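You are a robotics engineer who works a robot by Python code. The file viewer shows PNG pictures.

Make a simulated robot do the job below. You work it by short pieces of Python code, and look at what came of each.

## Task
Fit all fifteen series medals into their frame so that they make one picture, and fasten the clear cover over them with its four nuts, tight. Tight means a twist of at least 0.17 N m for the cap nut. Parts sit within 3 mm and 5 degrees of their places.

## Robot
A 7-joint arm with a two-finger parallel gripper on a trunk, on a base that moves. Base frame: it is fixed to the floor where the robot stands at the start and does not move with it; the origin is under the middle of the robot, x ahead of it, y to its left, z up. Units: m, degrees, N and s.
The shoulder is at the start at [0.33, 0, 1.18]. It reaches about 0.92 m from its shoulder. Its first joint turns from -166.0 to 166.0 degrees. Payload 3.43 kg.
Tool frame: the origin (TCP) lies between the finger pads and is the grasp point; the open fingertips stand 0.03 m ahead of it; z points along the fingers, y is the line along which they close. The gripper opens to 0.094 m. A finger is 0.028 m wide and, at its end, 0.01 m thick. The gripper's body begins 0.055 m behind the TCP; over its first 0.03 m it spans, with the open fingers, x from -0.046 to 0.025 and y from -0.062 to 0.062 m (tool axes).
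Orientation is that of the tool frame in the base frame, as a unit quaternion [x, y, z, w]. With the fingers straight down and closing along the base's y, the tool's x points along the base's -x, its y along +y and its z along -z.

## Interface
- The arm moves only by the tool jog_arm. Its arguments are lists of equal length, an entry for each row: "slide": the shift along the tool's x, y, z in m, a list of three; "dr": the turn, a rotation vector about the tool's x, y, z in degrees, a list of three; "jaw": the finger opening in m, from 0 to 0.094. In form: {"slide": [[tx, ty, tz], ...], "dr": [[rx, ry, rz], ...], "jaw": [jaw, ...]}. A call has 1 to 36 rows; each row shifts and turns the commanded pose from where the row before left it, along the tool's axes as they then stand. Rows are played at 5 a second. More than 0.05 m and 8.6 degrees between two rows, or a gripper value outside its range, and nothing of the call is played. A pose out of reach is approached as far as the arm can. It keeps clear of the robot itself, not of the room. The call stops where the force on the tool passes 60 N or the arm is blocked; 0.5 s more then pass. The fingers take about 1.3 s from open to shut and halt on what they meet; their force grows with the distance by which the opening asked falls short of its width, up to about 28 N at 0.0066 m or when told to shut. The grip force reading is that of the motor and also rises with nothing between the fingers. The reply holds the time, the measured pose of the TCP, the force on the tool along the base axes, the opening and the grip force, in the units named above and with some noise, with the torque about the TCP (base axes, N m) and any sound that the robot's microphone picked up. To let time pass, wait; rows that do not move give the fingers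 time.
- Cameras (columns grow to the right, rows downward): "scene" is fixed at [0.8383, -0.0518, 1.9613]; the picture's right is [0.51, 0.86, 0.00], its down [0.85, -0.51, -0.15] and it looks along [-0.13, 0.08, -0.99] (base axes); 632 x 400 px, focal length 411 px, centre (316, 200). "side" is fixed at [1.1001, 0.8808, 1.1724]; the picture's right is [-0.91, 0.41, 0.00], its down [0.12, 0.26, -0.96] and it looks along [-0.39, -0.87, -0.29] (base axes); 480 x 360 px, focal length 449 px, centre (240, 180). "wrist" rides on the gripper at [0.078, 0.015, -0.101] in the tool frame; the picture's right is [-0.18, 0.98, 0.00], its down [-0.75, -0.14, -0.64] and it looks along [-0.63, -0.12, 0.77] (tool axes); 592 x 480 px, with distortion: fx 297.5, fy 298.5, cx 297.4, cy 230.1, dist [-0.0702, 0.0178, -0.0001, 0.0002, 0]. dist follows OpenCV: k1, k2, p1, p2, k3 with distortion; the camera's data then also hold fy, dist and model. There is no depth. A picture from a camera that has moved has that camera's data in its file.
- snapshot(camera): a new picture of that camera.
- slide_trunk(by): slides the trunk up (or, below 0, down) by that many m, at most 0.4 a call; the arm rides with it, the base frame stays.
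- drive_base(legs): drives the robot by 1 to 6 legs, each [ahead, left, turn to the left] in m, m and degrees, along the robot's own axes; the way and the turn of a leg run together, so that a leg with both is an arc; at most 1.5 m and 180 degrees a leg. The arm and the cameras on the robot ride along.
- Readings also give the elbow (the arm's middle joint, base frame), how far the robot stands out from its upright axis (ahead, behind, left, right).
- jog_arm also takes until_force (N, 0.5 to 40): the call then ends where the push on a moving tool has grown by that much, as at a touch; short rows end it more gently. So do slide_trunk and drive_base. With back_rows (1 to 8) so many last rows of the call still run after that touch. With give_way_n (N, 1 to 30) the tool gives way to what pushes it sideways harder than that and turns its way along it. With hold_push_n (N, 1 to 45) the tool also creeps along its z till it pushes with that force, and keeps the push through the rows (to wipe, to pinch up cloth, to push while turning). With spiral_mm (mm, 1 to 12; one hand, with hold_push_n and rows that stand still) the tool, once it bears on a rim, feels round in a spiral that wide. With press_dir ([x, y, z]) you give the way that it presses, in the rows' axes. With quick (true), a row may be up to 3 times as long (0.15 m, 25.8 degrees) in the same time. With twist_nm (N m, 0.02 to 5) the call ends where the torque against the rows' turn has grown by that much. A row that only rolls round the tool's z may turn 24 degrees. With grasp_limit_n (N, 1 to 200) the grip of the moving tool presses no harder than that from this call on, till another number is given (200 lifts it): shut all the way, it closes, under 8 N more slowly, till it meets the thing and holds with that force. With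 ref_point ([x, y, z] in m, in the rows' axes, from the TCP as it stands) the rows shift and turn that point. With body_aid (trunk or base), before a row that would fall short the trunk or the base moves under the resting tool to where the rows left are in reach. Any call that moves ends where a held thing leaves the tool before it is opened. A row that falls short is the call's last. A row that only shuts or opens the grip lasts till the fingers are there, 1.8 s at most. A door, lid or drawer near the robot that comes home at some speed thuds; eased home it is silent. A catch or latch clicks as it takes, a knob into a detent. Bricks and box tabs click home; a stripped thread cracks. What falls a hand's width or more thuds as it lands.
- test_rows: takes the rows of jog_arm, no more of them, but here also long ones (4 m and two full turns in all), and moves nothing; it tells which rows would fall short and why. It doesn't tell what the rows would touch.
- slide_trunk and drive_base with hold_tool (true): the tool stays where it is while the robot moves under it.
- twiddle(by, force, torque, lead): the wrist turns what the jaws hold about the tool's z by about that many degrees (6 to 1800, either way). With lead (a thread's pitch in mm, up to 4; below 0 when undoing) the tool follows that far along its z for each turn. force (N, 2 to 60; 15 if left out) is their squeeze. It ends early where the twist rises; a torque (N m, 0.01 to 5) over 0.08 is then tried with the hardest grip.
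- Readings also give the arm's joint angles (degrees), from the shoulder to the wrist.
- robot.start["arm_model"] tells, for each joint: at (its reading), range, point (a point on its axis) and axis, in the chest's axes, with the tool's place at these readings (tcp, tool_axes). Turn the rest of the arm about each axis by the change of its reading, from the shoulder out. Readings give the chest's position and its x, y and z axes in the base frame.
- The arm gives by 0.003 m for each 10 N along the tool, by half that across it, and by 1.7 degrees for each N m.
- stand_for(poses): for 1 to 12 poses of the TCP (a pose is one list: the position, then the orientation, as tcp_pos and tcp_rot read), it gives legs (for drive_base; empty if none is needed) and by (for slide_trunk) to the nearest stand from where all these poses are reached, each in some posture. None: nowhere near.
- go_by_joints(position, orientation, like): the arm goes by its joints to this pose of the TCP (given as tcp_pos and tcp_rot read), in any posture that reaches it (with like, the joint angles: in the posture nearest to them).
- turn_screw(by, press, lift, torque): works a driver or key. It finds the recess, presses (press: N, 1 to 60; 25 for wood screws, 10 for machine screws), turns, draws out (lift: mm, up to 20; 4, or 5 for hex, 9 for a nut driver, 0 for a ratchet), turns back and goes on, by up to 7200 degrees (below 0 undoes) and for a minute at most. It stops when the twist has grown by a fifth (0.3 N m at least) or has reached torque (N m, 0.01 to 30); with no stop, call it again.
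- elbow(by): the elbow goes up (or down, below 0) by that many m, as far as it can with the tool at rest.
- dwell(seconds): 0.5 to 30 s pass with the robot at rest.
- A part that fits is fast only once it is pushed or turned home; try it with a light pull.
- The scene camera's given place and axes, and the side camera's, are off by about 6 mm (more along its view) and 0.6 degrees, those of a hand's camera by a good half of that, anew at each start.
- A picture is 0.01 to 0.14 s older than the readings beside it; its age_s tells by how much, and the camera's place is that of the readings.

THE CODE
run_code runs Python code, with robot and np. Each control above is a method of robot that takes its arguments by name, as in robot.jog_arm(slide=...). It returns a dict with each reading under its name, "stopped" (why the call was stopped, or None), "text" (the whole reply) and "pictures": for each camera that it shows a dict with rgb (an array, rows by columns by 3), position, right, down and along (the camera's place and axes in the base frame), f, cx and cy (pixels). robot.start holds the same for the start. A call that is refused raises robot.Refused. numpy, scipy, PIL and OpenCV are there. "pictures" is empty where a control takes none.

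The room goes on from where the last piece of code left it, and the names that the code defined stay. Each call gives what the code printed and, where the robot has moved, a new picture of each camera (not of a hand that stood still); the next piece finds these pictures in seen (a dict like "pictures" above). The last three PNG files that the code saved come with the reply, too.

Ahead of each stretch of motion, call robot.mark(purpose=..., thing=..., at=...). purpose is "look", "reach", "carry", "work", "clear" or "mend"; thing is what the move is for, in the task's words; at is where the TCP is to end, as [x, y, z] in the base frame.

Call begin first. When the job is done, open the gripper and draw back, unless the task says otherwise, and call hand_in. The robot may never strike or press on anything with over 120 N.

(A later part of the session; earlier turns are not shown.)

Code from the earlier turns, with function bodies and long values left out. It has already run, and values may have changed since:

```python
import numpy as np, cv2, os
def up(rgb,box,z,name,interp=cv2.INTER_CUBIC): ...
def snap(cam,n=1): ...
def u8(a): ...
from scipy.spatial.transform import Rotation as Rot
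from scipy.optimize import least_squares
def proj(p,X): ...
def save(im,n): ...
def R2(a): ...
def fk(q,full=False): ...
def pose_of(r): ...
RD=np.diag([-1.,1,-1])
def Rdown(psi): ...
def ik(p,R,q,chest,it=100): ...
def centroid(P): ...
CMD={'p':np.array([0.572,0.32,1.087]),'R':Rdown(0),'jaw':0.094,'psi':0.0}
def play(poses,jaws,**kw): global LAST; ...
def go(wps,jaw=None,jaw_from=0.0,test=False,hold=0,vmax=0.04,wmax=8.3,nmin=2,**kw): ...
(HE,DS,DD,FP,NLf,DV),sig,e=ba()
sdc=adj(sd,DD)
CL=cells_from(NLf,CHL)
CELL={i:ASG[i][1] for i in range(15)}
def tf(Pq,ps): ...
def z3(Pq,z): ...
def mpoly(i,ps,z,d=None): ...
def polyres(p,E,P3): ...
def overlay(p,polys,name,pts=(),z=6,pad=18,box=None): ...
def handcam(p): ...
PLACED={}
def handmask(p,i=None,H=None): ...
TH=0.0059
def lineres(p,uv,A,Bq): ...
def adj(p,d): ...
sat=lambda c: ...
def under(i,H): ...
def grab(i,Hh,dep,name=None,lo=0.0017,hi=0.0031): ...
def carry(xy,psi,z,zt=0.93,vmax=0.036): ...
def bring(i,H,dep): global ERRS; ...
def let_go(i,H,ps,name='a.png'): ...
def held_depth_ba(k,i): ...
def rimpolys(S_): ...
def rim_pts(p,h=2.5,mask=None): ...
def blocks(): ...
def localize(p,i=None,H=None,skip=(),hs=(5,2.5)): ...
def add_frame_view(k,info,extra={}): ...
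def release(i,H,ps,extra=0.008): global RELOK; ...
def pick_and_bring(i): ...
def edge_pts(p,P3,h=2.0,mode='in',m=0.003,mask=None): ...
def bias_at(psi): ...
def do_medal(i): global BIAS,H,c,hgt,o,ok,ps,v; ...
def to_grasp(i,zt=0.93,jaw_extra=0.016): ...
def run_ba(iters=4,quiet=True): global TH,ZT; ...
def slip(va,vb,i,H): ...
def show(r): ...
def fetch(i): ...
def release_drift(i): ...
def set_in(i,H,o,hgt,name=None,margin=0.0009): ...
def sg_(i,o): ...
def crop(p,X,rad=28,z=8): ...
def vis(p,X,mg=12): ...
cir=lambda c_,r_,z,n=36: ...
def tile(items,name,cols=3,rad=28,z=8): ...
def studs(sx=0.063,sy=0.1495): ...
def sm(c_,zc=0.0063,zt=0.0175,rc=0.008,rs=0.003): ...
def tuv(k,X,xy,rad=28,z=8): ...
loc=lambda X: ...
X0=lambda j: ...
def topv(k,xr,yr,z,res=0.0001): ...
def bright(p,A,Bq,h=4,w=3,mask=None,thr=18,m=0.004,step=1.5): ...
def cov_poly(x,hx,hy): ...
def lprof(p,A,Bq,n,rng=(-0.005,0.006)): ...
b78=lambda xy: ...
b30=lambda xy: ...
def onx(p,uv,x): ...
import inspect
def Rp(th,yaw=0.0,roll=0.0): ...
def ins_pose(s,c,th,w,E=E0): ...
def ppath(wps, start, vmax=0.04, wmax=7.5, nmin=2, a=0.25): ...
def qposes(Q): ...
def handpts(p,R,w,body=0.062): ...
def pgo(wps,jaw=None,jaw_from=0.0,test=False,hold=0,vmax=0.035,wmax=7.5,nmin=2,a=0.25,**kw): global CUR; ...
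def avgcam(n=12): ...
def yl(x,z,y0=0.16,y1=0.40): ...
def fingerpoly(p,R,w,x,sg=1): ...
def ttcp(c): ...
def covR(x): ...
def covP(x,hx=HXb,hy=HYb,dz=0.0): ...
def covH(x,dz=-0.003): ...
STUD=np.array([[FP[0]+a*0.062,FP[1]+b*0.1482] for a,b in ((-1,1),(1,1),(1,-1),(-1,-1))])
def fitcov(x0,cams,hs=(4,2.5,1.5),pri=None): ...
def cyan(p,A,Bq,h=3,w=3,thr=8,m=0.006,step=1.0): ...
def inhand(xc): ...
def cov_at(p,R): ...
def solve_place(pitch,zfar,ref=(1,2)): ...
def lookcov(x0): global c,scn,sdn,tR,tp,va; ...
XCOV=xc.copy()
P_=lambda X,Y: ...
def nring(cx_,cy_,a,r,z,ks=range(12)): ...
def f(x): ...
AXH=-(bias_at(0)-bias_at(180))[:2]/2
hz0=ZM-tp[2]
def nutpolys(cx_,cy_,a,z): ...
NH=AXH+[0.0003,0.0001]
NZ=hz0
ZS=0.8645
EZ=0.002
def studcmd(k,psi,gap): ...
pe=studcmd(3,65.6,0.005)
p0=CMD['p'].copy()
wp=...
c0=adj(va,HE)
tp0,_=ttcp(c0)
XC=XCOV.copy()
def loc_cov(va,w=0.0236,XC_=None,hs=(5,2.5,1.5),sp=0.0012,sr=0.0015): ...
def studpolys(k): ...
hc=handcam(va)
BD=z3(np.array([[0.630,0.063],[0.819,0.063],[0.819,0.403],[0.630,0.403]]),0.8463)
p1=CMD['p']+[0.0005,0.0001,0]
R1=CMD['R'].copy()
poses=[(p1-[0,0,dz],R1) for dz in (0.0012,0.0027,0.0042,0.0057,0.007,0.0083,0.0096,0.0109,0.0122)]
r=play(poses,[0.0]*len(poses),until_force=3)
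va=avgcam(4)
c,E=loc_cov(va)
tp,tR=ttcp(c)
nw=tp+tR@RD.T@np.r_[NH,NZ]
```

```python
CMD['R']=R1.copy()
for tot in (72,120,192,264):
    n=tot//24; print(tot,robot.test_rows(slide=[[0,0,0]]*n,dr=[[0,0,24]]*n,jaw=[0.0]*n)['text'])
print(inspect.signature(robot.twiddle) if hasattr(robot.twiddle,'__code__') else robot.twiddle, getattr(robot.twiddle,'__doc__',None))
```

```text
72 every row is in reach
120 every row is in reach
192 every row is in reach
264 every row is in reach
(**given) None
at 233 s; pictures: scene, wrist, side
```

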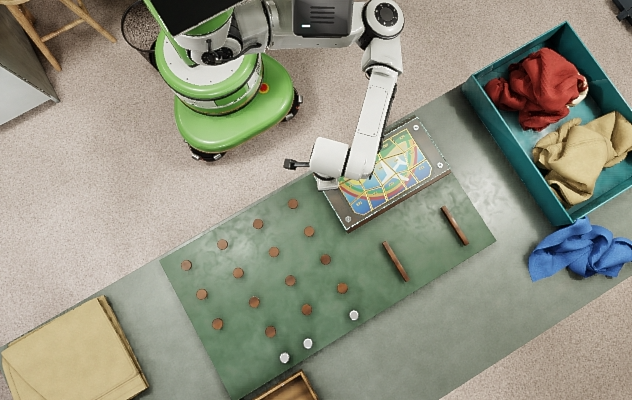

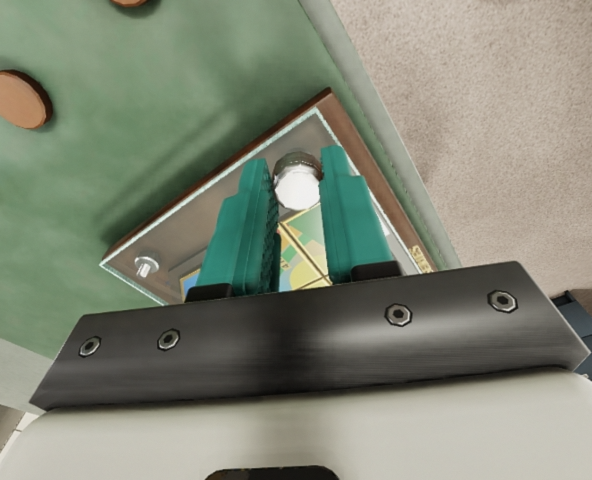

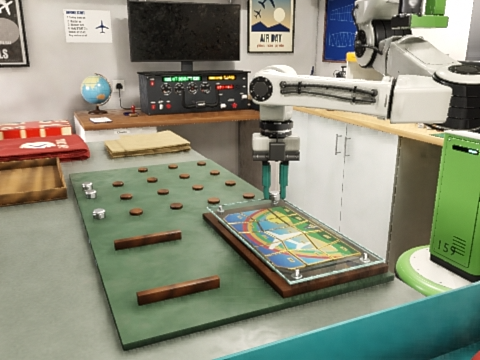

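```python
robot.mark(purpose="work",thing="cap nut",at=[float(v) for v in CMD['p']-[0,0,0.004]])
r=robot.twiddle(by=720,force=15,torque=0.24,lead=1.0); LAST=r; print(r['text'])
va=avgcam(4); c,E=loc_cov(va,w=r['gripper_width']); tp,tR=ttcp(c); print(tp, ttcp(adj(va,HE))[0])
overlay(c,nutpolys(*STUD[3],0,0.859),'o2.png',z=12,pad=18)
s2=snap('side',6); up(u8(s2['avg']),(250,170,300,215),22,'side.png')
```

```text
t: 298.2
tcp_pos: [0.6612, 0.0855, 0.8942]
tcp_rot: [-0.127, 0.992, -0.008, 0.001]
force: [0.7, 0.3, 0.5]
mean force: [-0.02, 0.58, -0.05]
wrist_torque: [0.02, 0.03, 0.03]
gripper_width: 0.0379
grasp_force: 0.1
joint angles: [-77.6, 59.5, 83.2, 122.5, -67.0, -110.3, -53.3]
elbow: [0.4348, 0.3083, 0.9939]
trunk travel left (down, up): [-0.374, 0.236]
robot x, y, heading: [-0.0021, -0.0002, -0.0]
stands out: [0.755, 0.45, 0.391, 0.29]
chest position: [0.3301, 0.001, 1.1791]
chest axes: [[1.0, 0.0, -0.0002], [0.0, 1.0, -0.0001], [0.0002, 0.0001, 1.0]]
fingers rolled: 531.0
strokes: 9
pos sd [0. 0. 0.]
[None, None, (19, -0.02), (201, 0.06)] [ 1.01  0.98  0.5  -0.2   1.07 -2.27]
[0.66133228 0.08476134 0.89388402] [0.66032318 0.08357058 0.89362863]
at 298 s; pictures: scene, wrist, side, o2.png, side.png
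```

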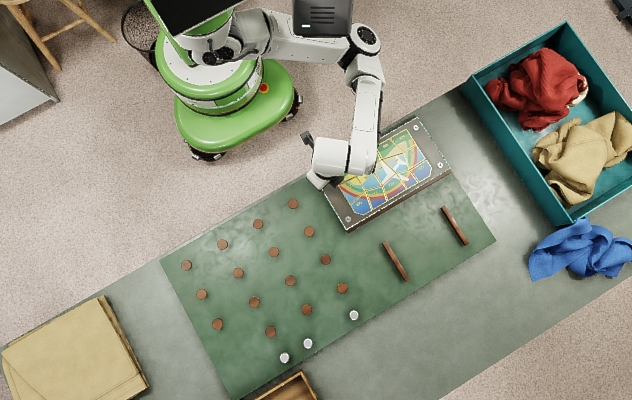

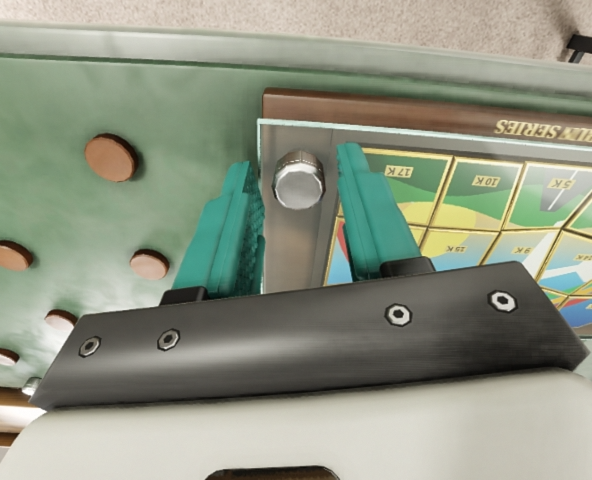

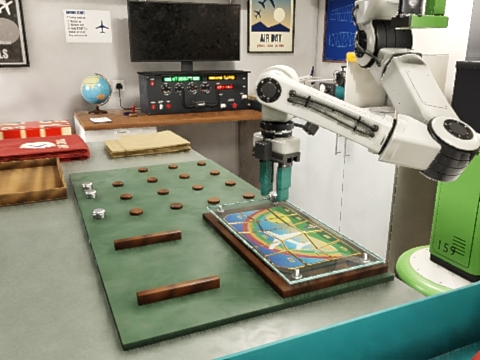

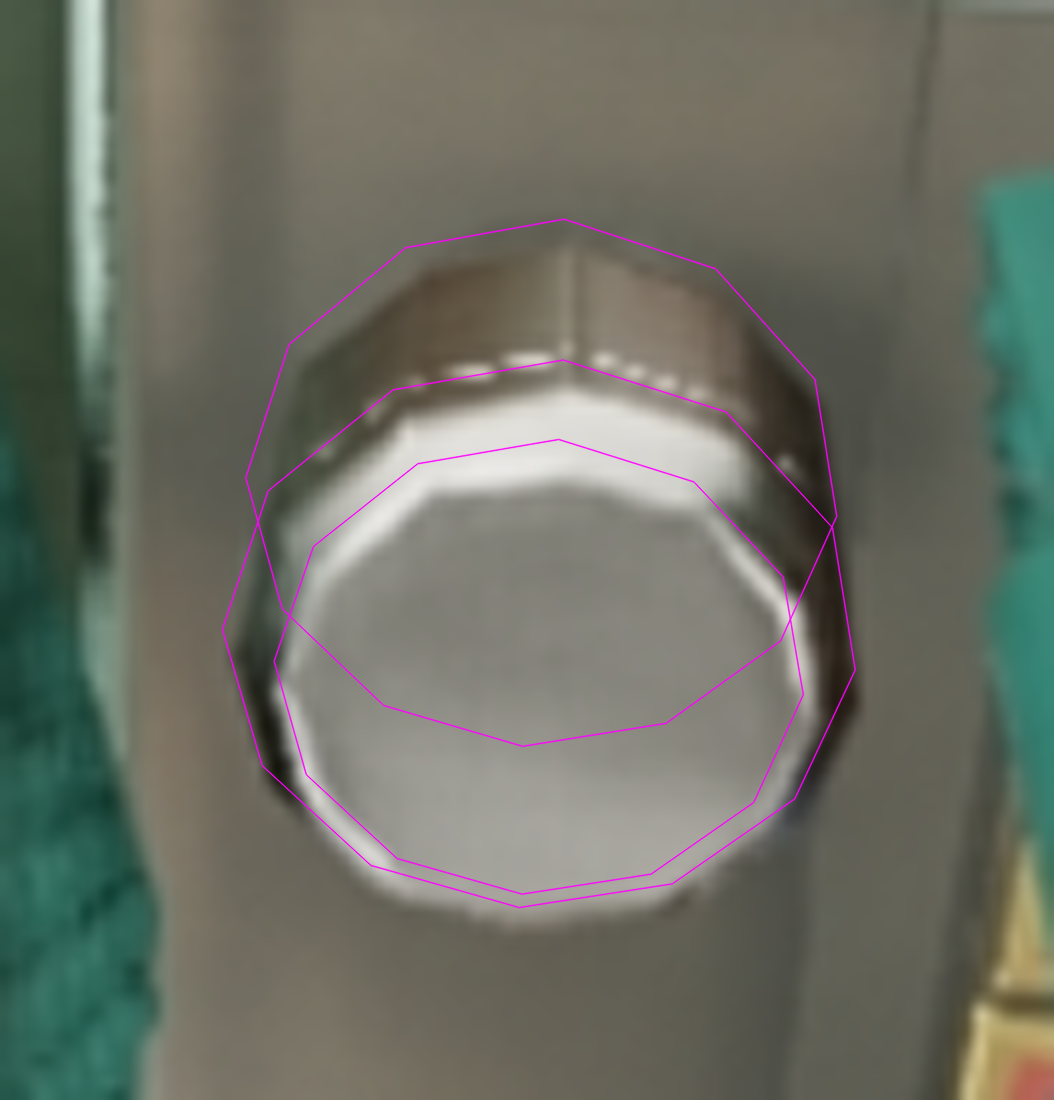

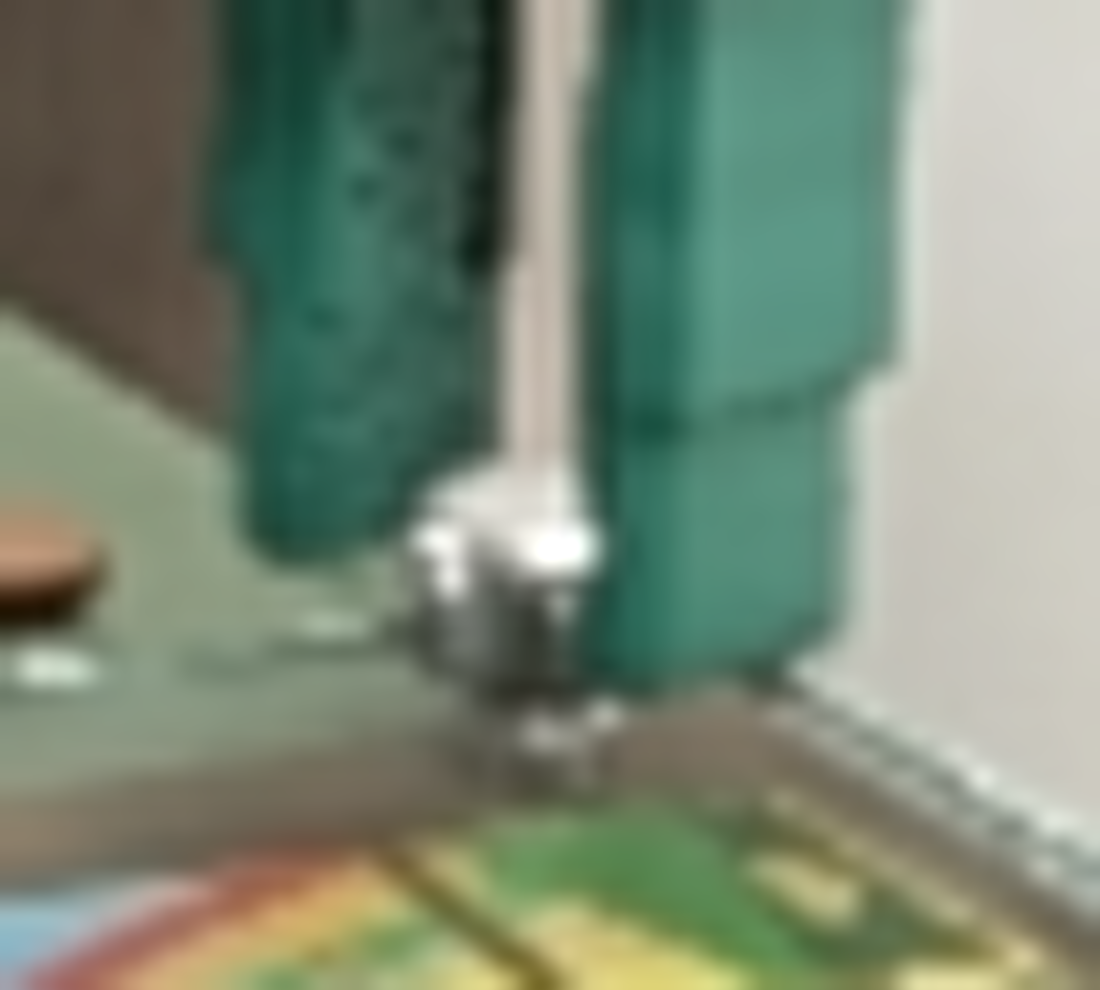

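```python
print({k:v for k,v in r.items() if k not in('pictures','text')})
cl,info=localize(va); print(info['d']*1e3,info['nr'],info['nb'],{k:sum(len(u) for u in E.values()) for k,E in info['Ms'].items()},info['med'])
print(ttcp(cl)[0], np.round(np.degrees(Rot.from_matrix(ttcp(cl)[1]@Rdown(14.6).T).as_rotvec()),2))
NR=0.01242
ims=[overlay(cl,nutpolys(*STUD[3],0,z),None,box=(265,140,335,220),z=8) for z in (0.857,0.861)]
sdn=dict(sdc); sdn['avg']=s2['avg']
ims2=[overlay(sdn,nutpolys(*STUD[3],0,z),None,box=(259,180,287,212),z=20) for z in (0.857,0.861)]
save(np.vstack([np.hstack(ims),np.hstack(ims2)]),'o.png')
overlay(cl,[covP(XC),BD]+[mpoly(k,ps,FP[3]+TH) for k,ps in PLACED.items() if tf(centroid(CL[CELL[k]]),FP[:3])[1]<0.26],'o2.png',box=(240,70,592,300),z=4)
```

```text
{'stopped': None, 't': 298.2, 'tcp_pos': [0.6612, 0.0855, 0.8942], 'tcp_rot': [-0.127, 0.992, -0.008, 0.001], 'force': [0.7, 0.3, 0.5], 'mean force': [-0.02, 0.58, -0.05], 'wrist_torque': [0.02, 0.03, 0.03], 'gripper_width': 0.0379, 'grasp_force': 0.1, 'joint angles': [-77.6, 59.5, 83.2, 122.5, -67.0, -110.3, -53.3], 'elbow': [0.4348, 0.3083, 0.9939], 'trunk travel left (down, up)': [-0.374, 0.236], 'robot x, y, heading': [-0.0021, -0.0002, -0.0], 'stands out': [0.755, 0.45, 0.391, 0.29], 'chest position': [0.3301, 0.001, 1.1791], 'chest axes': [[1.0, 0.0, -0.0002], [0.0, 1.0, -0.0001], [0.0002, 0.0001, 1.0]], 'fingers rolled': 531.0, 'strokes': 9}
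[ 1.0396728   0.57955256  1.05410804  0.25511486 -0.2615424  -0.06160112] 0 (0, 0) {5: 40, 0: 31, 6: 86, 14: 24, 13: 45, 2: 66, 12: 84} 0.15807348325440304
[0.66135184 0.08464562 0.89316874] [-0.74 -0.19 -0.09]
at 298 s; pictures: o.png, o2.png
```

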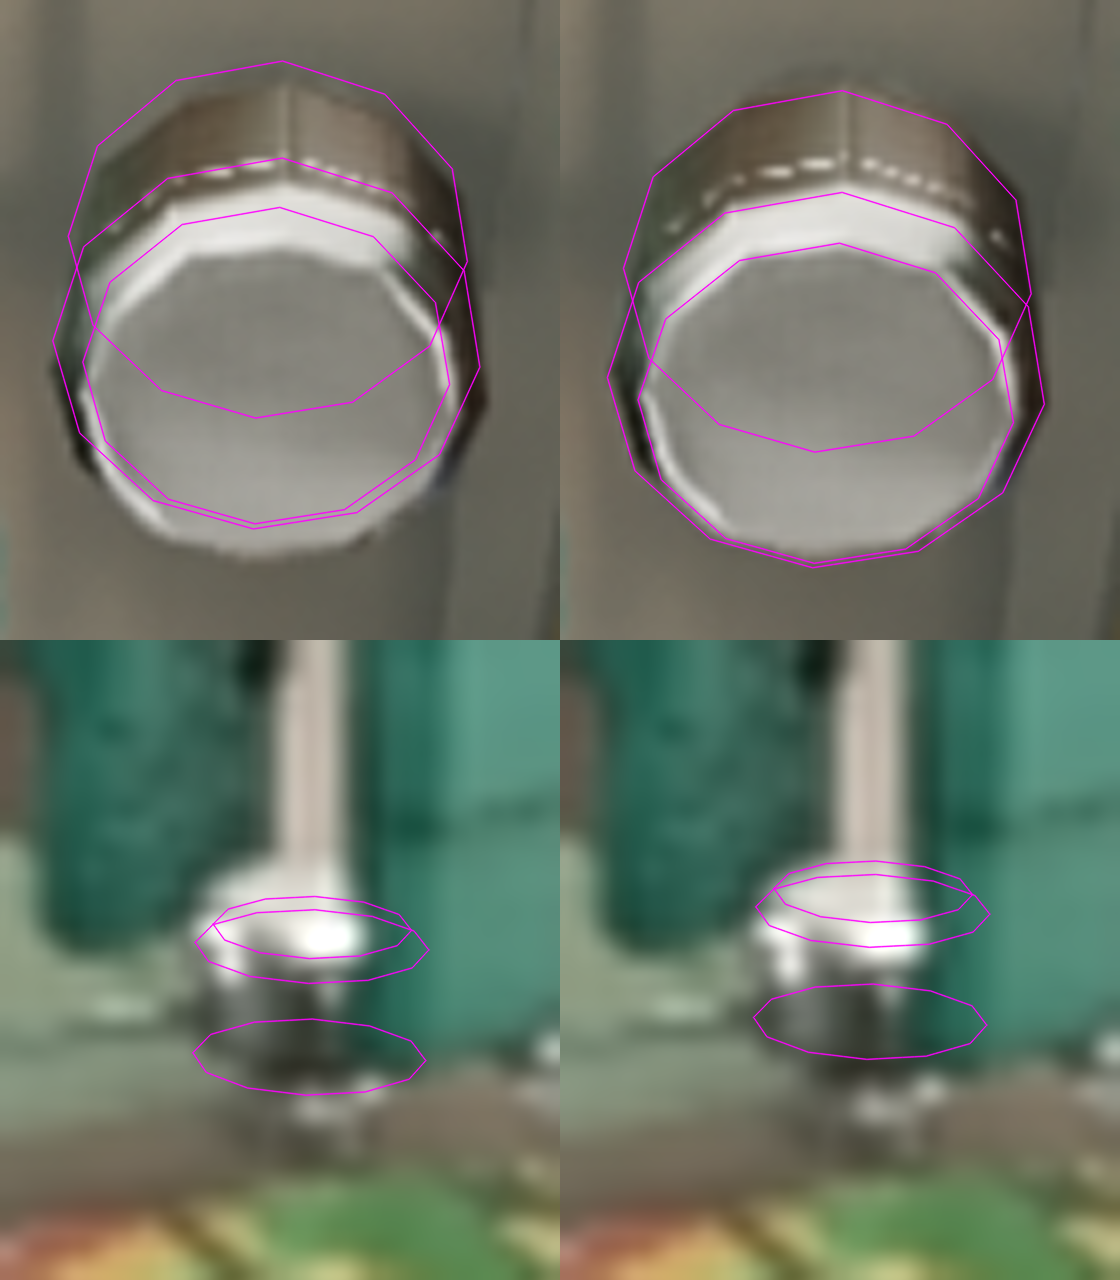

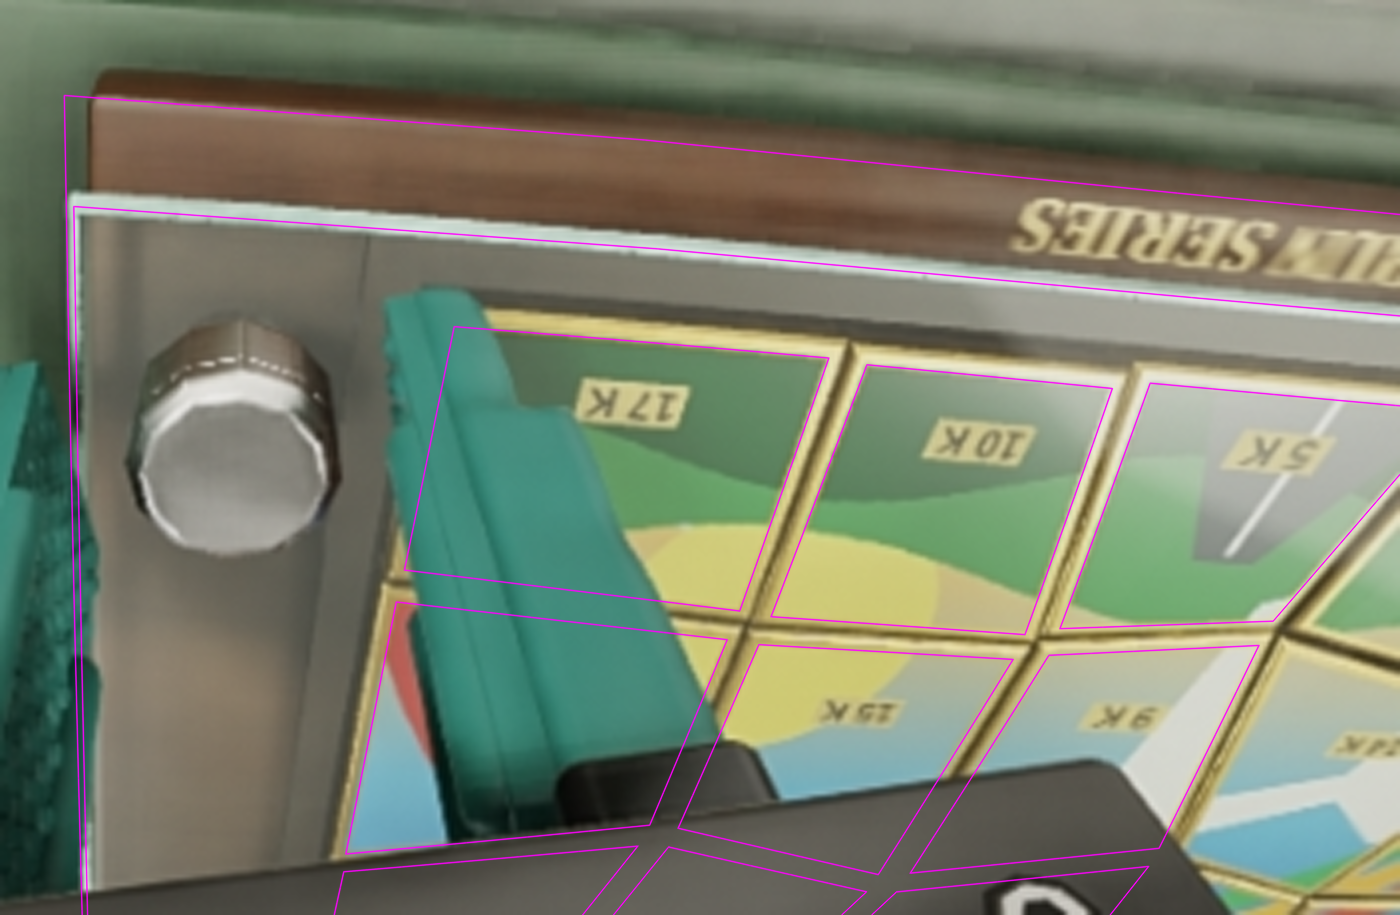

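```python
ch=np.array(r['chest position']); 
def simroll(q,p,psis,pr=True):
    q=np.radians(q)
    for a,b in zip(psis[:-1],psis[1:]):
        for ps in np.linspace(a,b,max(2,int(abs(b-a)/6)+1))[1:]: q,e=ik(p,Rdown(ps),q,ch)
        if pr: print(round(b),np.round(np.degrees(q)),np.round(fk(q,True)[2][3]+ch,3),round(e,5))
    return np.degrees(q)
pp=np.array([0.6615,0.085,0.8945])
simroll([-76.0,76.8,94.7,121.8,-76.3,-93.1,-111.5],pp,[65.6]+[5.6,65.6]*3)
print(); simroll(r['joint angles'],pp,[14.6,104.6,-195.4,104.6,-195.4])
for rows in ([-22.5]*4+[23]*13,[23]*9,[-22.5]*4+[23]*13+[-23]*13):
    n=len(rows); print(robot.test_rows(slide=[[0,0,0]]*n,dr=[[0,0,a] for a in rows],jaw=[0.038]*n)['text'])
print(robot.snapshot(camera='wrist')['text'])
```

```text
6 [-75.  82.  98. 122. -79. -87. -53.] [0.46  0.346 1.123] 1e-05
66 [ -76.   77.   95.  122.  -76.  -93. -112.] [0.454 0.341 1.092] 1e-05
6 [-75.  82.  98. 122. -79. -87. -53.] [0.46  0.346 1.123] 1e-05
66 [ -76.   77.   95.  122.  -76.  -93. -112.] [0.454 0.342 1.092] 1e-05
6 [-75.  82.  98. 122. -79. -87. -53.] [0.46  0.346 1.124] 1e-05
66 [ -76.   77.   95.  122.  -76.  -93. -112.] [0.454 0.342 1.093] 1e-05

105 [ -77.   56.   80.  123.  -64. -115. -142.] [0.437 0.294 0.976] 0.0
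-195 [-74.  88. 102. 122. -82. -81. 147.] [0.468 0.346 1.158] 0.0
105 [ -77.   57.   81.  123.  -65. -114. -142.] [0.438 0.298 0.981] 0.0
-195 [-74.  88. 102. 122. -82. -80. 147.] [0.469 0.346 1.16 ] 0.0
every row is in reach
every row is in reach
every row is in reach
taken
at 298 s; pictures: scene, wrist, side
```

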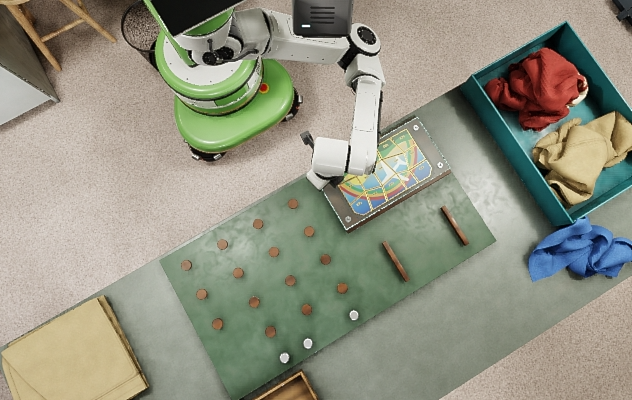

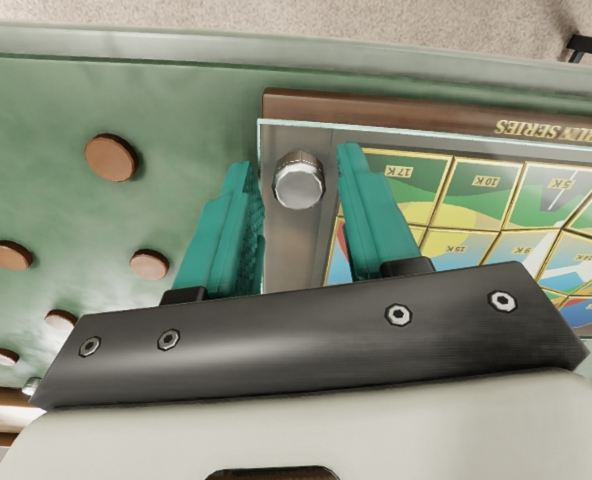

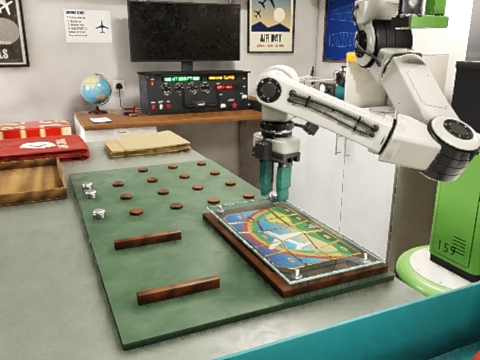

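```python
def rel(sl,dr,jaws,**kw):
    global LAST
    r=robot.jog_arm(slide=[list(map(float,s)) for s in sl],dr=[list(map(float,d)) for d in dr],jaw=[float(j) for j in jaws],**kw); LAST=r
    p_,R_=pose_of(r); ps=np.degrees(np.arctan2(-R_[1,0],-R_[0,0]))
    print('t',r['t'],'p',r['tcp_pos'],'psi %.1f'%ps,'tilt',np.round(np.degrees(R_[:2,2]),2),'F',r.get('mean force',r['force']),'T',r['wrist_torque'],'w',r['gripper_width'],'g',r['grasp_force'],'q',r['joint angles'],'elb',r['elbow'][2])
    extra=[l for l in r['text'].split('\n') if l.split(':')[0] not in ('t','tcp_pos','tcp_rot','force','mean force','wrist_torque','gripper_width','grasp_force','joint angles','elbow','trunk travel left (down, up)','robot x, y, heading','stands out','chest position','chest axes')]
    print('   ',extra); return r
def rollrows(tot,mx=24.0):
    n=int(np.ceil((abs(tot)+mx)/mx)); 
    if n<3: return [tot/2]*2
    w_=np.ones(n); w_[0]=w_[-1]=0.5; return list(tot*w_/w_.sum())
r=rel([[0,0,0]],[[0,0,0]],[0.0],grasp_limit_n=8)
A_=rollrows(210); n=len(A_)
r=rel([[0,0,0]]*n,[[0,0,a] for a in A_],[0.0]*n,hold_push_n=3,twist_nm=0.1)
va=avgcam(4); va['r']=r
cl,info=localize(va); print(np.round(info['d']*1e3,2),{k:sum(len(u) for u in E.values()) for k,E in info['Ms'].items()},ttcp(cl)[0])
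s2=snap('side',6); sdn['avg']=s2['avg']
ims=[overlay(cl,nutpolys(*STUD[3],0,z),None,box=(265,140,335,220),z=8) for z in (0.857,0.860)]
ims2=[overlay(sdn,nutpolys(*STUD[3],0,z),None,box=(259,180,287,212),z=20) for z in (0.857,0.860)]
save(np.vstack([np.hstack(ims),np.hstack(ims2)]),'o.png')
```

```text
t 299.8 p [0.6616, 0.0859, 0.8939] psi 14.6 tilt [ 0.22 -0.78] F [0.03, 0.41, -0.12] T [0.02, 0.01, 0.02] w 0.0238 g 8.0 q [-77.6, 59.5, 83.2, 122.4, -66.9, -110.4, -53.3] elb 0.9946
    ["joints allow a turn about the tool's z of: [200.0, -120.0]"]
t 302.8 p [0.6606, 0.0858, 0.8925] psi 164.1 tilt [ 0.02 -0.7 ] F [-3.4, 2.2, 2.3] T [0.1, 0.06, 0.03] w 0.0238 g 8.0 q [-75.7, 81.3, 98.1, 121.6, -78.7, -87.3, 149.1] elb 1.1182
    ["joints allow a turn about the tool's z of: [20.0, -330.0]"]
pos sd [0. 0. 0.]
[ 1.13 -0.35 -0.46  0.24  1.06 -0.29] {0: 117, 6: 115, 14: 76, 13: 57, 7: 56, 2: 50, 12: 88, 10: 50} [0.66312589 0.08501519 0.89176036]
at 303 s; pictures: scene, wrist, side, o.png
```

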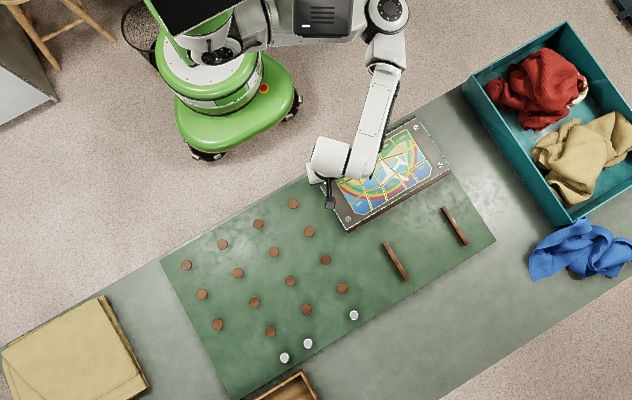

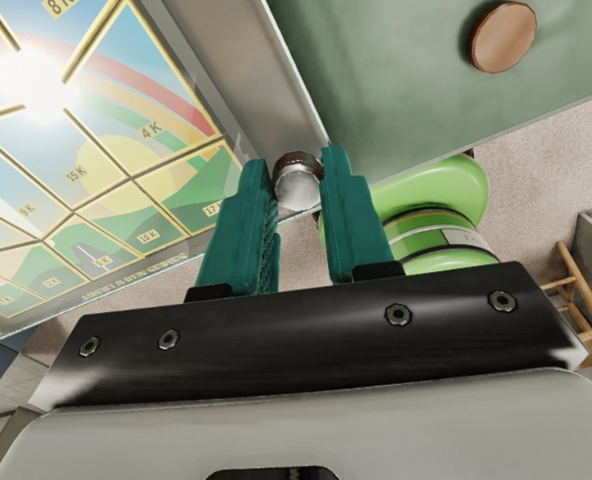

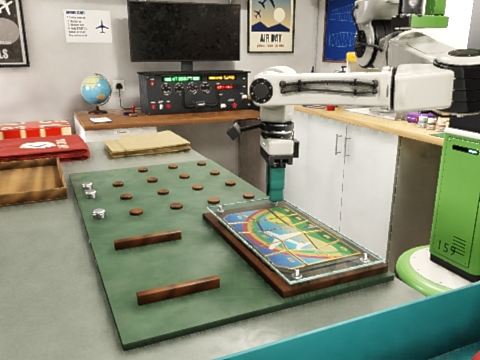

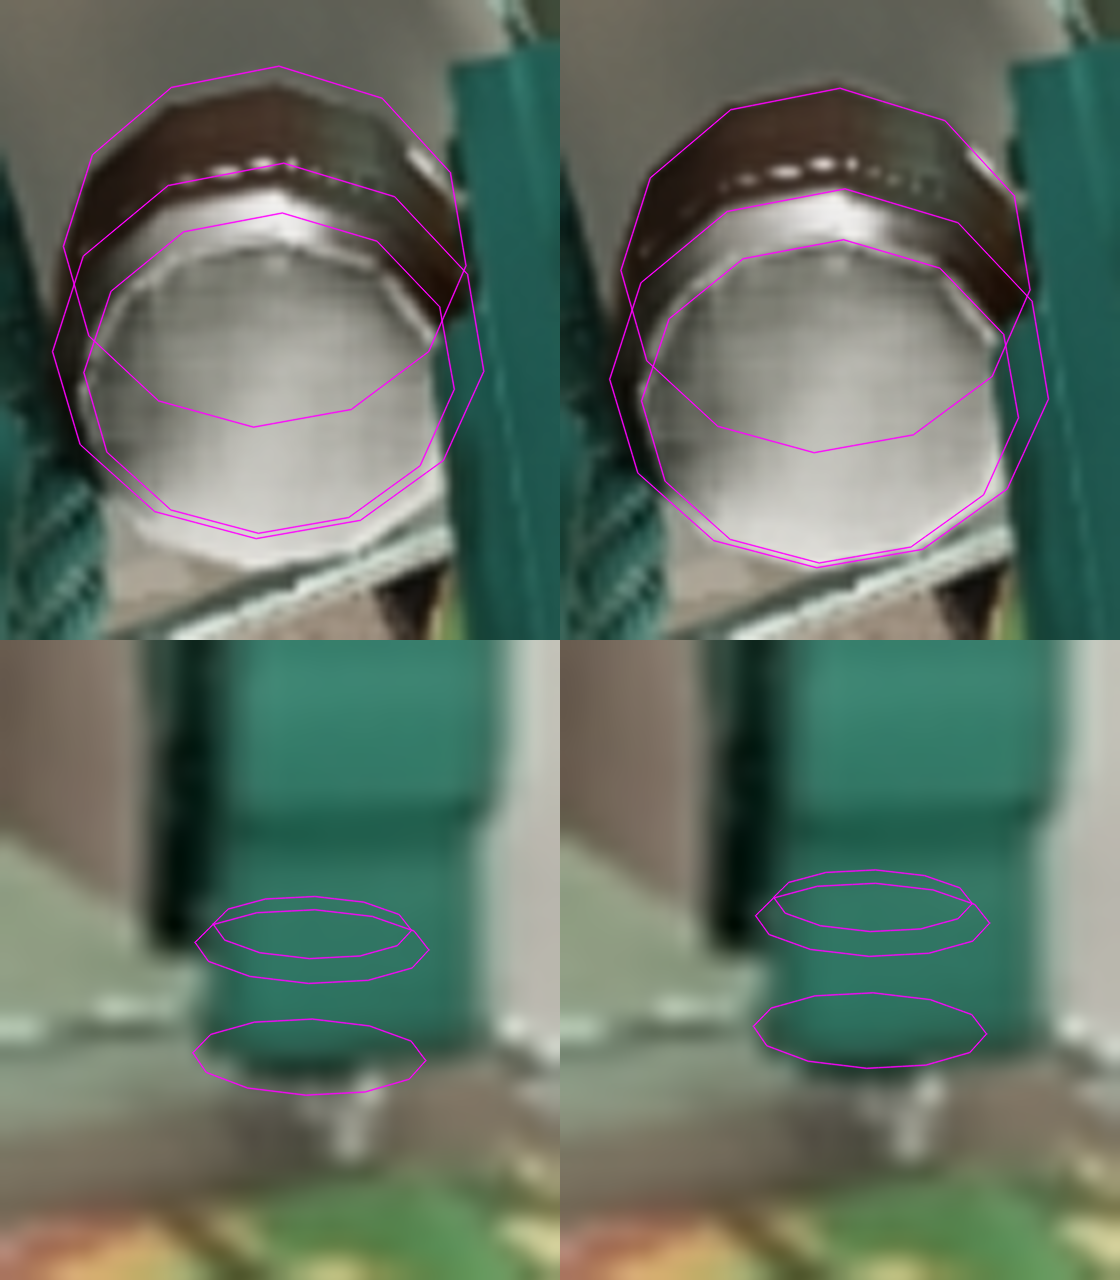

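```python
def backstroke(tot,shift=np.zeros(3),level=True,jaw=0.032,grip=8):
    p_,R_=pose_of(LAST); ax=np.cross(R_[:,2],[0,0,-1.]) if level else np.zeros(3)
    d0=np.degrees(R_.T@ax); piv=np.array([0,0,0.024])
    sl0=R_.T@np.asarray(shift,float)+piv-Rot.from_rotvec(np.radians(d0)).apply(piv)
    rest=tot-8; n=int(np.ceil(rest/24+0.5)); w_=np.ones(n); w_[-1]=0.5
    sl=[[0,0,0],sl0]+[[0,0,0]]*(n+1); dr=[[0,0,0],[d0[0],d0[1],-8]]+[[0,0,-a] for a in rest*w_/w_.sum()]+[[0,0,0]]
    jw=[jaw]*(n+2)+[0.0]
    return sl,dr,jw
sl,dr,jw=backstroke(300,shift=[-0.00025,0.00015,0.0008]); print(np.round(dr,2).tolist())
r=rel(sl[:-1],dr[:-1],jw[:-1])
va=avgcam(4); va['r']=r
cl,info=localize(va); print(np.round(info['d']*1e3,2),{k:sum(len(u) for u in E.values()) for k,E in info['Ms'].items()},ttcp(cl)[0])
s2=snap('side',6); sdn['avg']=s2['avg']
def zcheck(k,zs=(0.857,0.860),a=0,cam=None):
    cam=cl if cam is None else cam
    ims=[overlay(cam,nutpolys(*STUD[k],a,z),None,box=(265,140,335,220),z=8) for z in zs]
    u=np.round(proj(sdn,np.r_[STUD[k],0.865])[0]).astype(int)
    ims2=[overlay(sdn,nutpolys(*STUD[k],a,z),None,box=(u[0]-14,u[1]-14,u[0]+14,u[1]+14),z=20) for z in zs]
    save(np.vstack([np.hstack(ims),np.hstack(ims2)]),'o.png')
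zcheck(3)
```

```text
[[0.0, 0.0, 0.0], [0.67, -0.21, -8.0], [0.0, 0.0, -23.36], [0.0, 0.0, -23.36], [0.0, 0.0, -23.36], [0.0, 0.0, -23.36], [0.0, 0.0, -23.36], [0.0, 0.0, -23.36], [0.0, 0.0, -23.36], [0.0, 0.0, -23.36], [0.0, 0.0, -23.36], [0.0, 0.0, -23.36], [0.0, 0.0, -23.36], [0.0, 0.0, -23.36], [0.0, 0.0, -11.68], [0.0, 0.0, 0.0]]
t 306.7 p [0.6607, 0.0845, 0.892] psi 104.6 tilt [0.07 0.09] F [-0.9, 0.4, 0.3] T [0.0, 0.0, 0.0] w 0.0322 g 0.1 q [-76.7, 71.6, 91.8, 122.0, -73.2, -98.2, -149.0] elb 1.0631
    ["joints allow a turn about the tool's z of: [110.0, -30.0]"]
pos sd [0. 0. 0.]
[ 1.19  0.8  -0.47 -0.74  0.15 -0.1 ] {0: 77, 8: 82, 3: 121, 2: 59, 12: 16} [0.66210324 0.08350112 0.8918604 ]
at 307 s; pictures: scene, wrist, side, o.png
```

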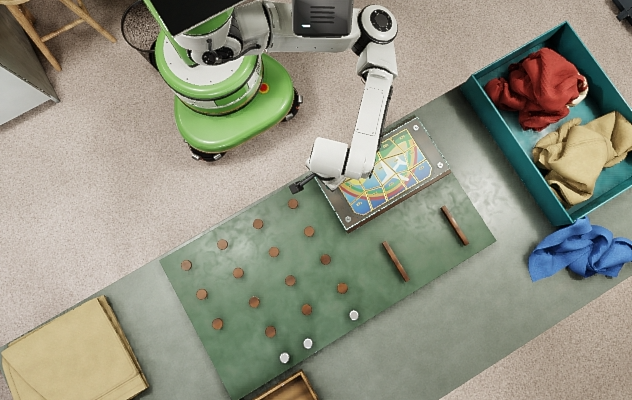

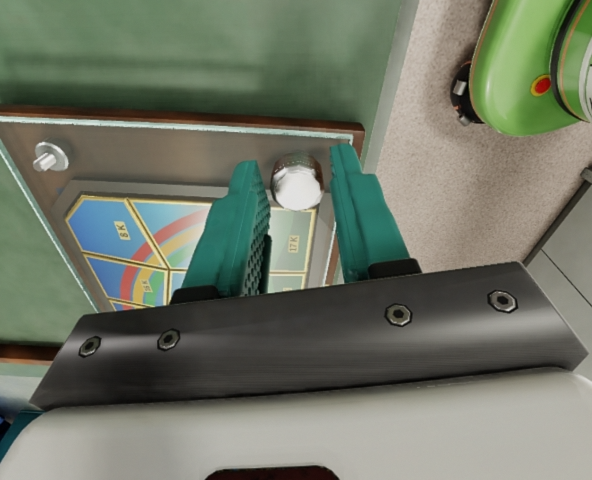

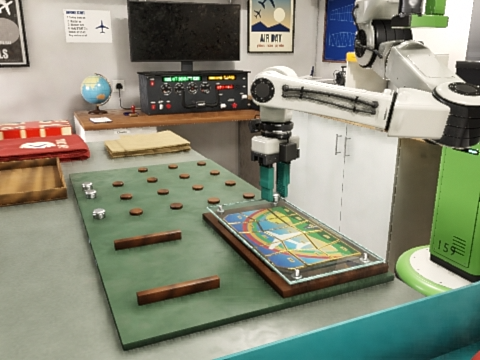

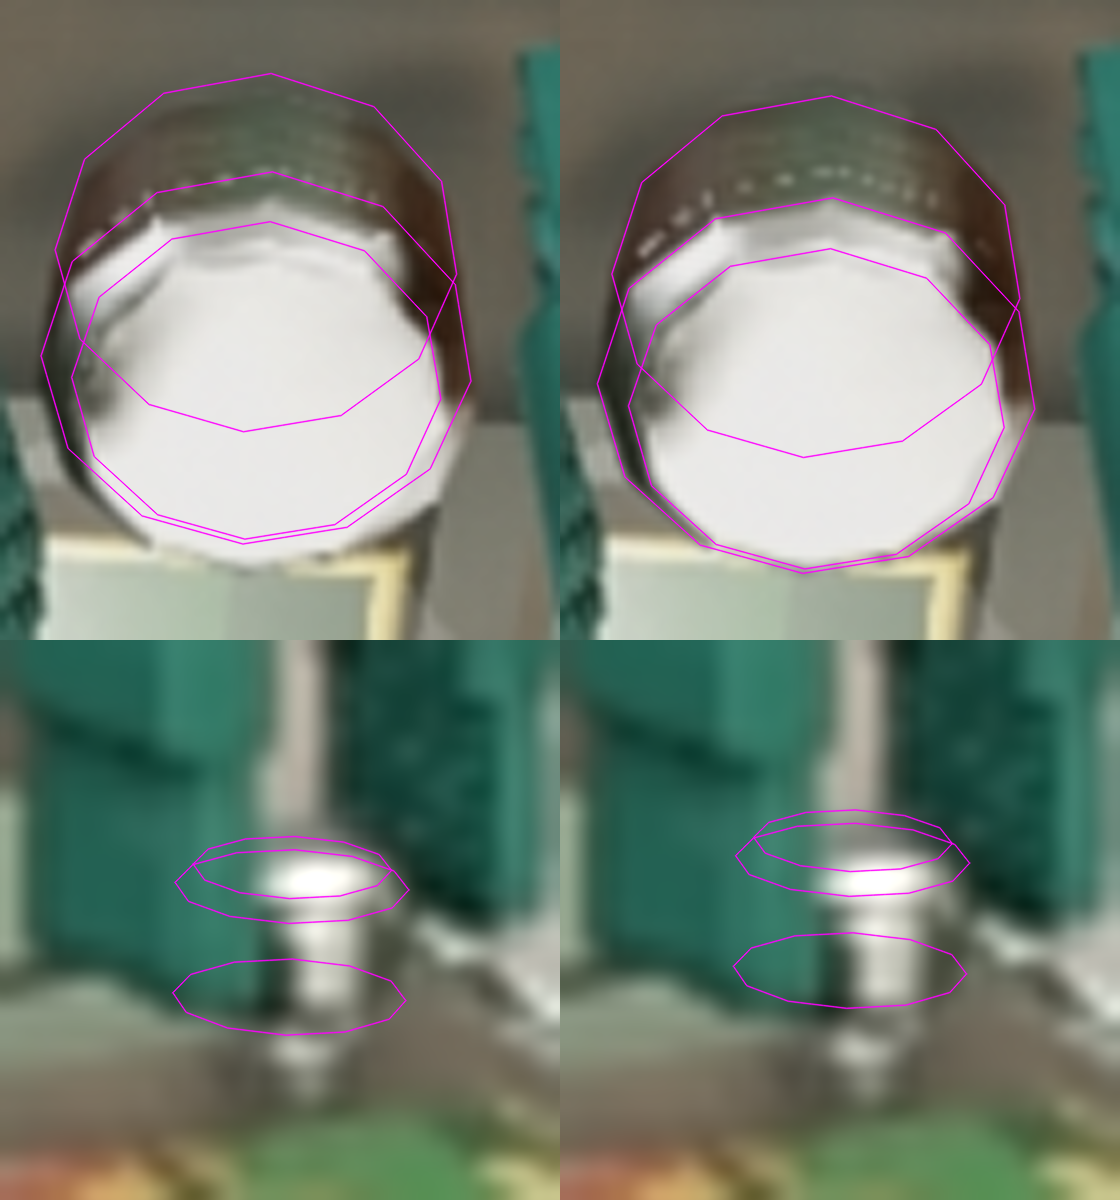

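```python
def fwd(tot,push=3,tw=0.1):
    A_=rollrows(tot); n=len(A_)
    return rel([[0,0,0]]*n,[[0,0,a] for a in A_],[0.0]*n,hold_push_n=push,twist_nm=tw)
def peek(k,**kw):
    global va,cl,info,sdn
    va=avgcam(4); va['r']=LAST
    cl,info=localize(va); print(np.round(info['d']*1e3,2),{k_:sum(len(u) for u in E.values()) for k_,E in info['Ms'].items()},ttcp(cl)[0])
    sdn=dict(sdc); sdn['avg']=snap('side',6)['avg']; zcheck(k,**kw)
r=rel([[0,0,0]],[[0,0,0]],[0.0],grasp_limit_n=8)
r=fwd(300)
peek(3,zs=(0.857,0.859))
```

```text
t 307.8 p [0.6611, 0.0846, 0.8923] psi 104.6 tilt [ 0. -0.] F [0.21, 0.01, 0.35] T [-0.01, 0.02, -0.01] w 0.0241 g 8.3 q [-76.7, 71.6, 91.7, 121.9, -73.3, -98.3, -149.0] elb 1.0631
    ["joints allow a turn about the tool's z of: [110.0, -30.0]"]
t 311.8 p [0.6616, 0.0856, 0.8911] psi 164.5 tilt [0.24 0.08] F [-0.9, 0.5, 1.5] T [-0.01, -0.04, -0.02] w 0.0242 g 8.2 q [-75.1, 82.6, 99.4, 121.6, -78.5, -85.8, 147.9] elb 1.127
    ["joints allow a turn about the tool's z of: [0.0, -330.0]"]
pos sd [0. 0. 0.]
[ 0.68  0.91 -0.17 -0.21  0.69  0.05] {0: 125, 6: 115, 14: 79, 13: 60, 7: 68, 3: 23, 2: 46, 12: 88, 10: 49} [0.66339673 0.0845322  0.89065942]
at 312 s; pictures: scene, wrist, side, o.png
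```

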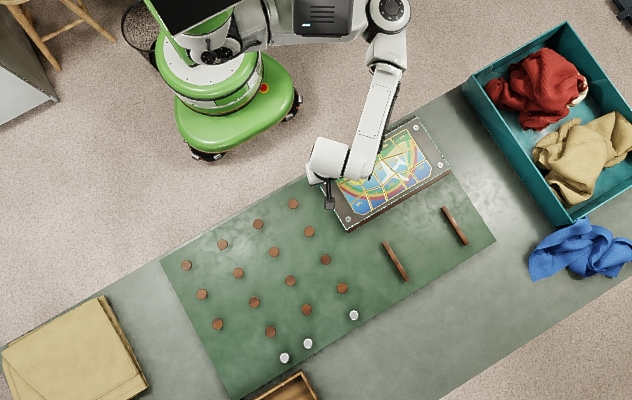

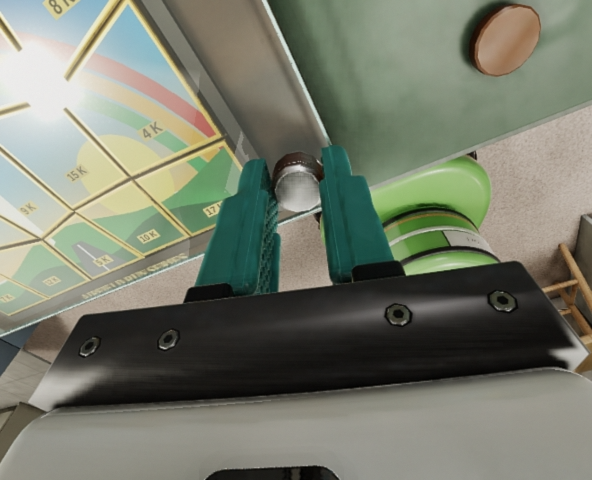

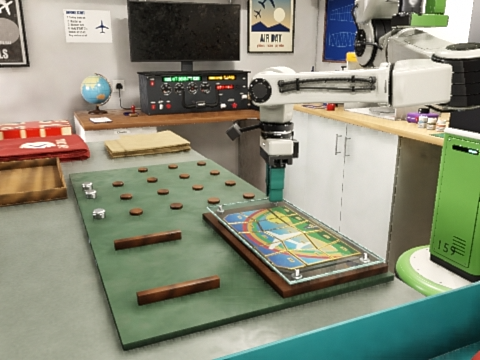

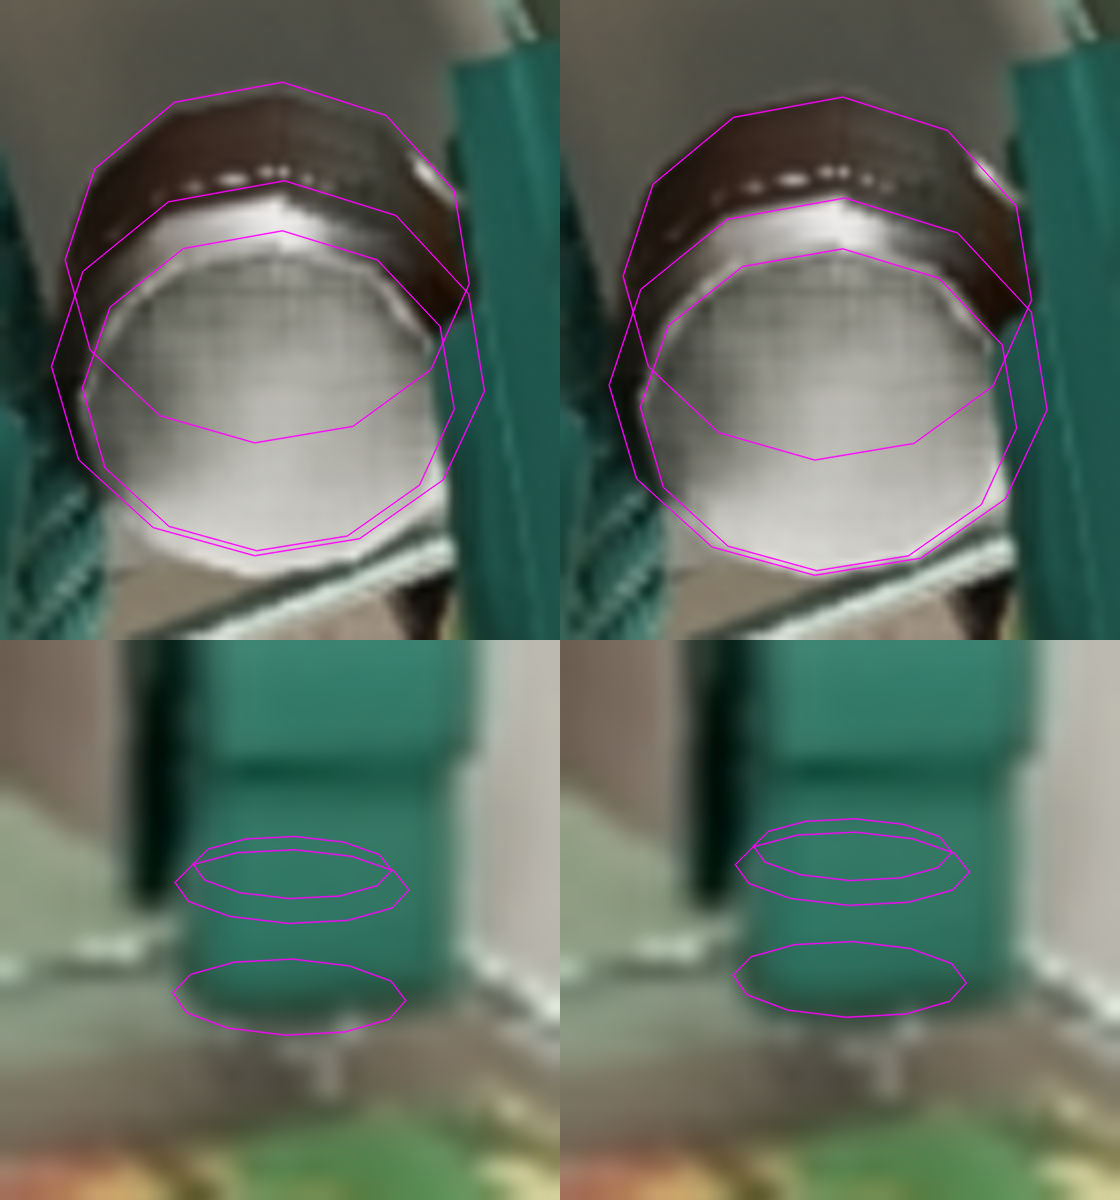

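```python
def cycle(tot=300,shift=(0,0,0.0008),level=False):
    sl,dr,jw=backstroke(tot,shift=shift,level=level)
    r=rel(sl,dr,jw,grasp_limit_n=8)
    if r['stopped']: return r
    return fwd(tot)
for i in range(3):
    r=cycle()
    if r['stopped']: break
peek(3,zs=(0.857,0.858))
```

```text
t 317.0 p [0.6625, 0.085, 0.8924] psi 104.5 tilt [ 0.11 -0.23] F [-0.9, -1.2, 1.6] T [-0.01, 0.05, -0.03] w 0.0238 g 7.8 q [-77.1, 68.9, 90.2, 122.0, -71.9, -100.5, -147.6] elb 1.05
    ["joints allow a turn about the tool's z of: [130.0, -30.0]"]
t 318.3 p [0.6614, 0.0845, 0.8919] psi 64.8 tilt [ 0.32 -0.07] F [-0.4, 1.6, 0.4] T [0.04, 0.01, -0.12] w 0.0238 g 8.4 q [-76.9, 72.1, 92.4, 121.9, -73.4, -97.1, -109.0] elb 1.0666
    ["joints allow a turn about the tool's z of: [100.0, -70.0]", 'stopped in row 4: the torque grew by the amount asked; the commanded pose is now the measured one']
pos sd [0. 0. 0.]
[ 0.41 -0.32  0.01  0.11  0.14 -0.04] {2: 31} [0.66171692 0.0834981  0.89130771]
at 318 s; pictures: scene, wrist, side, o.png
```

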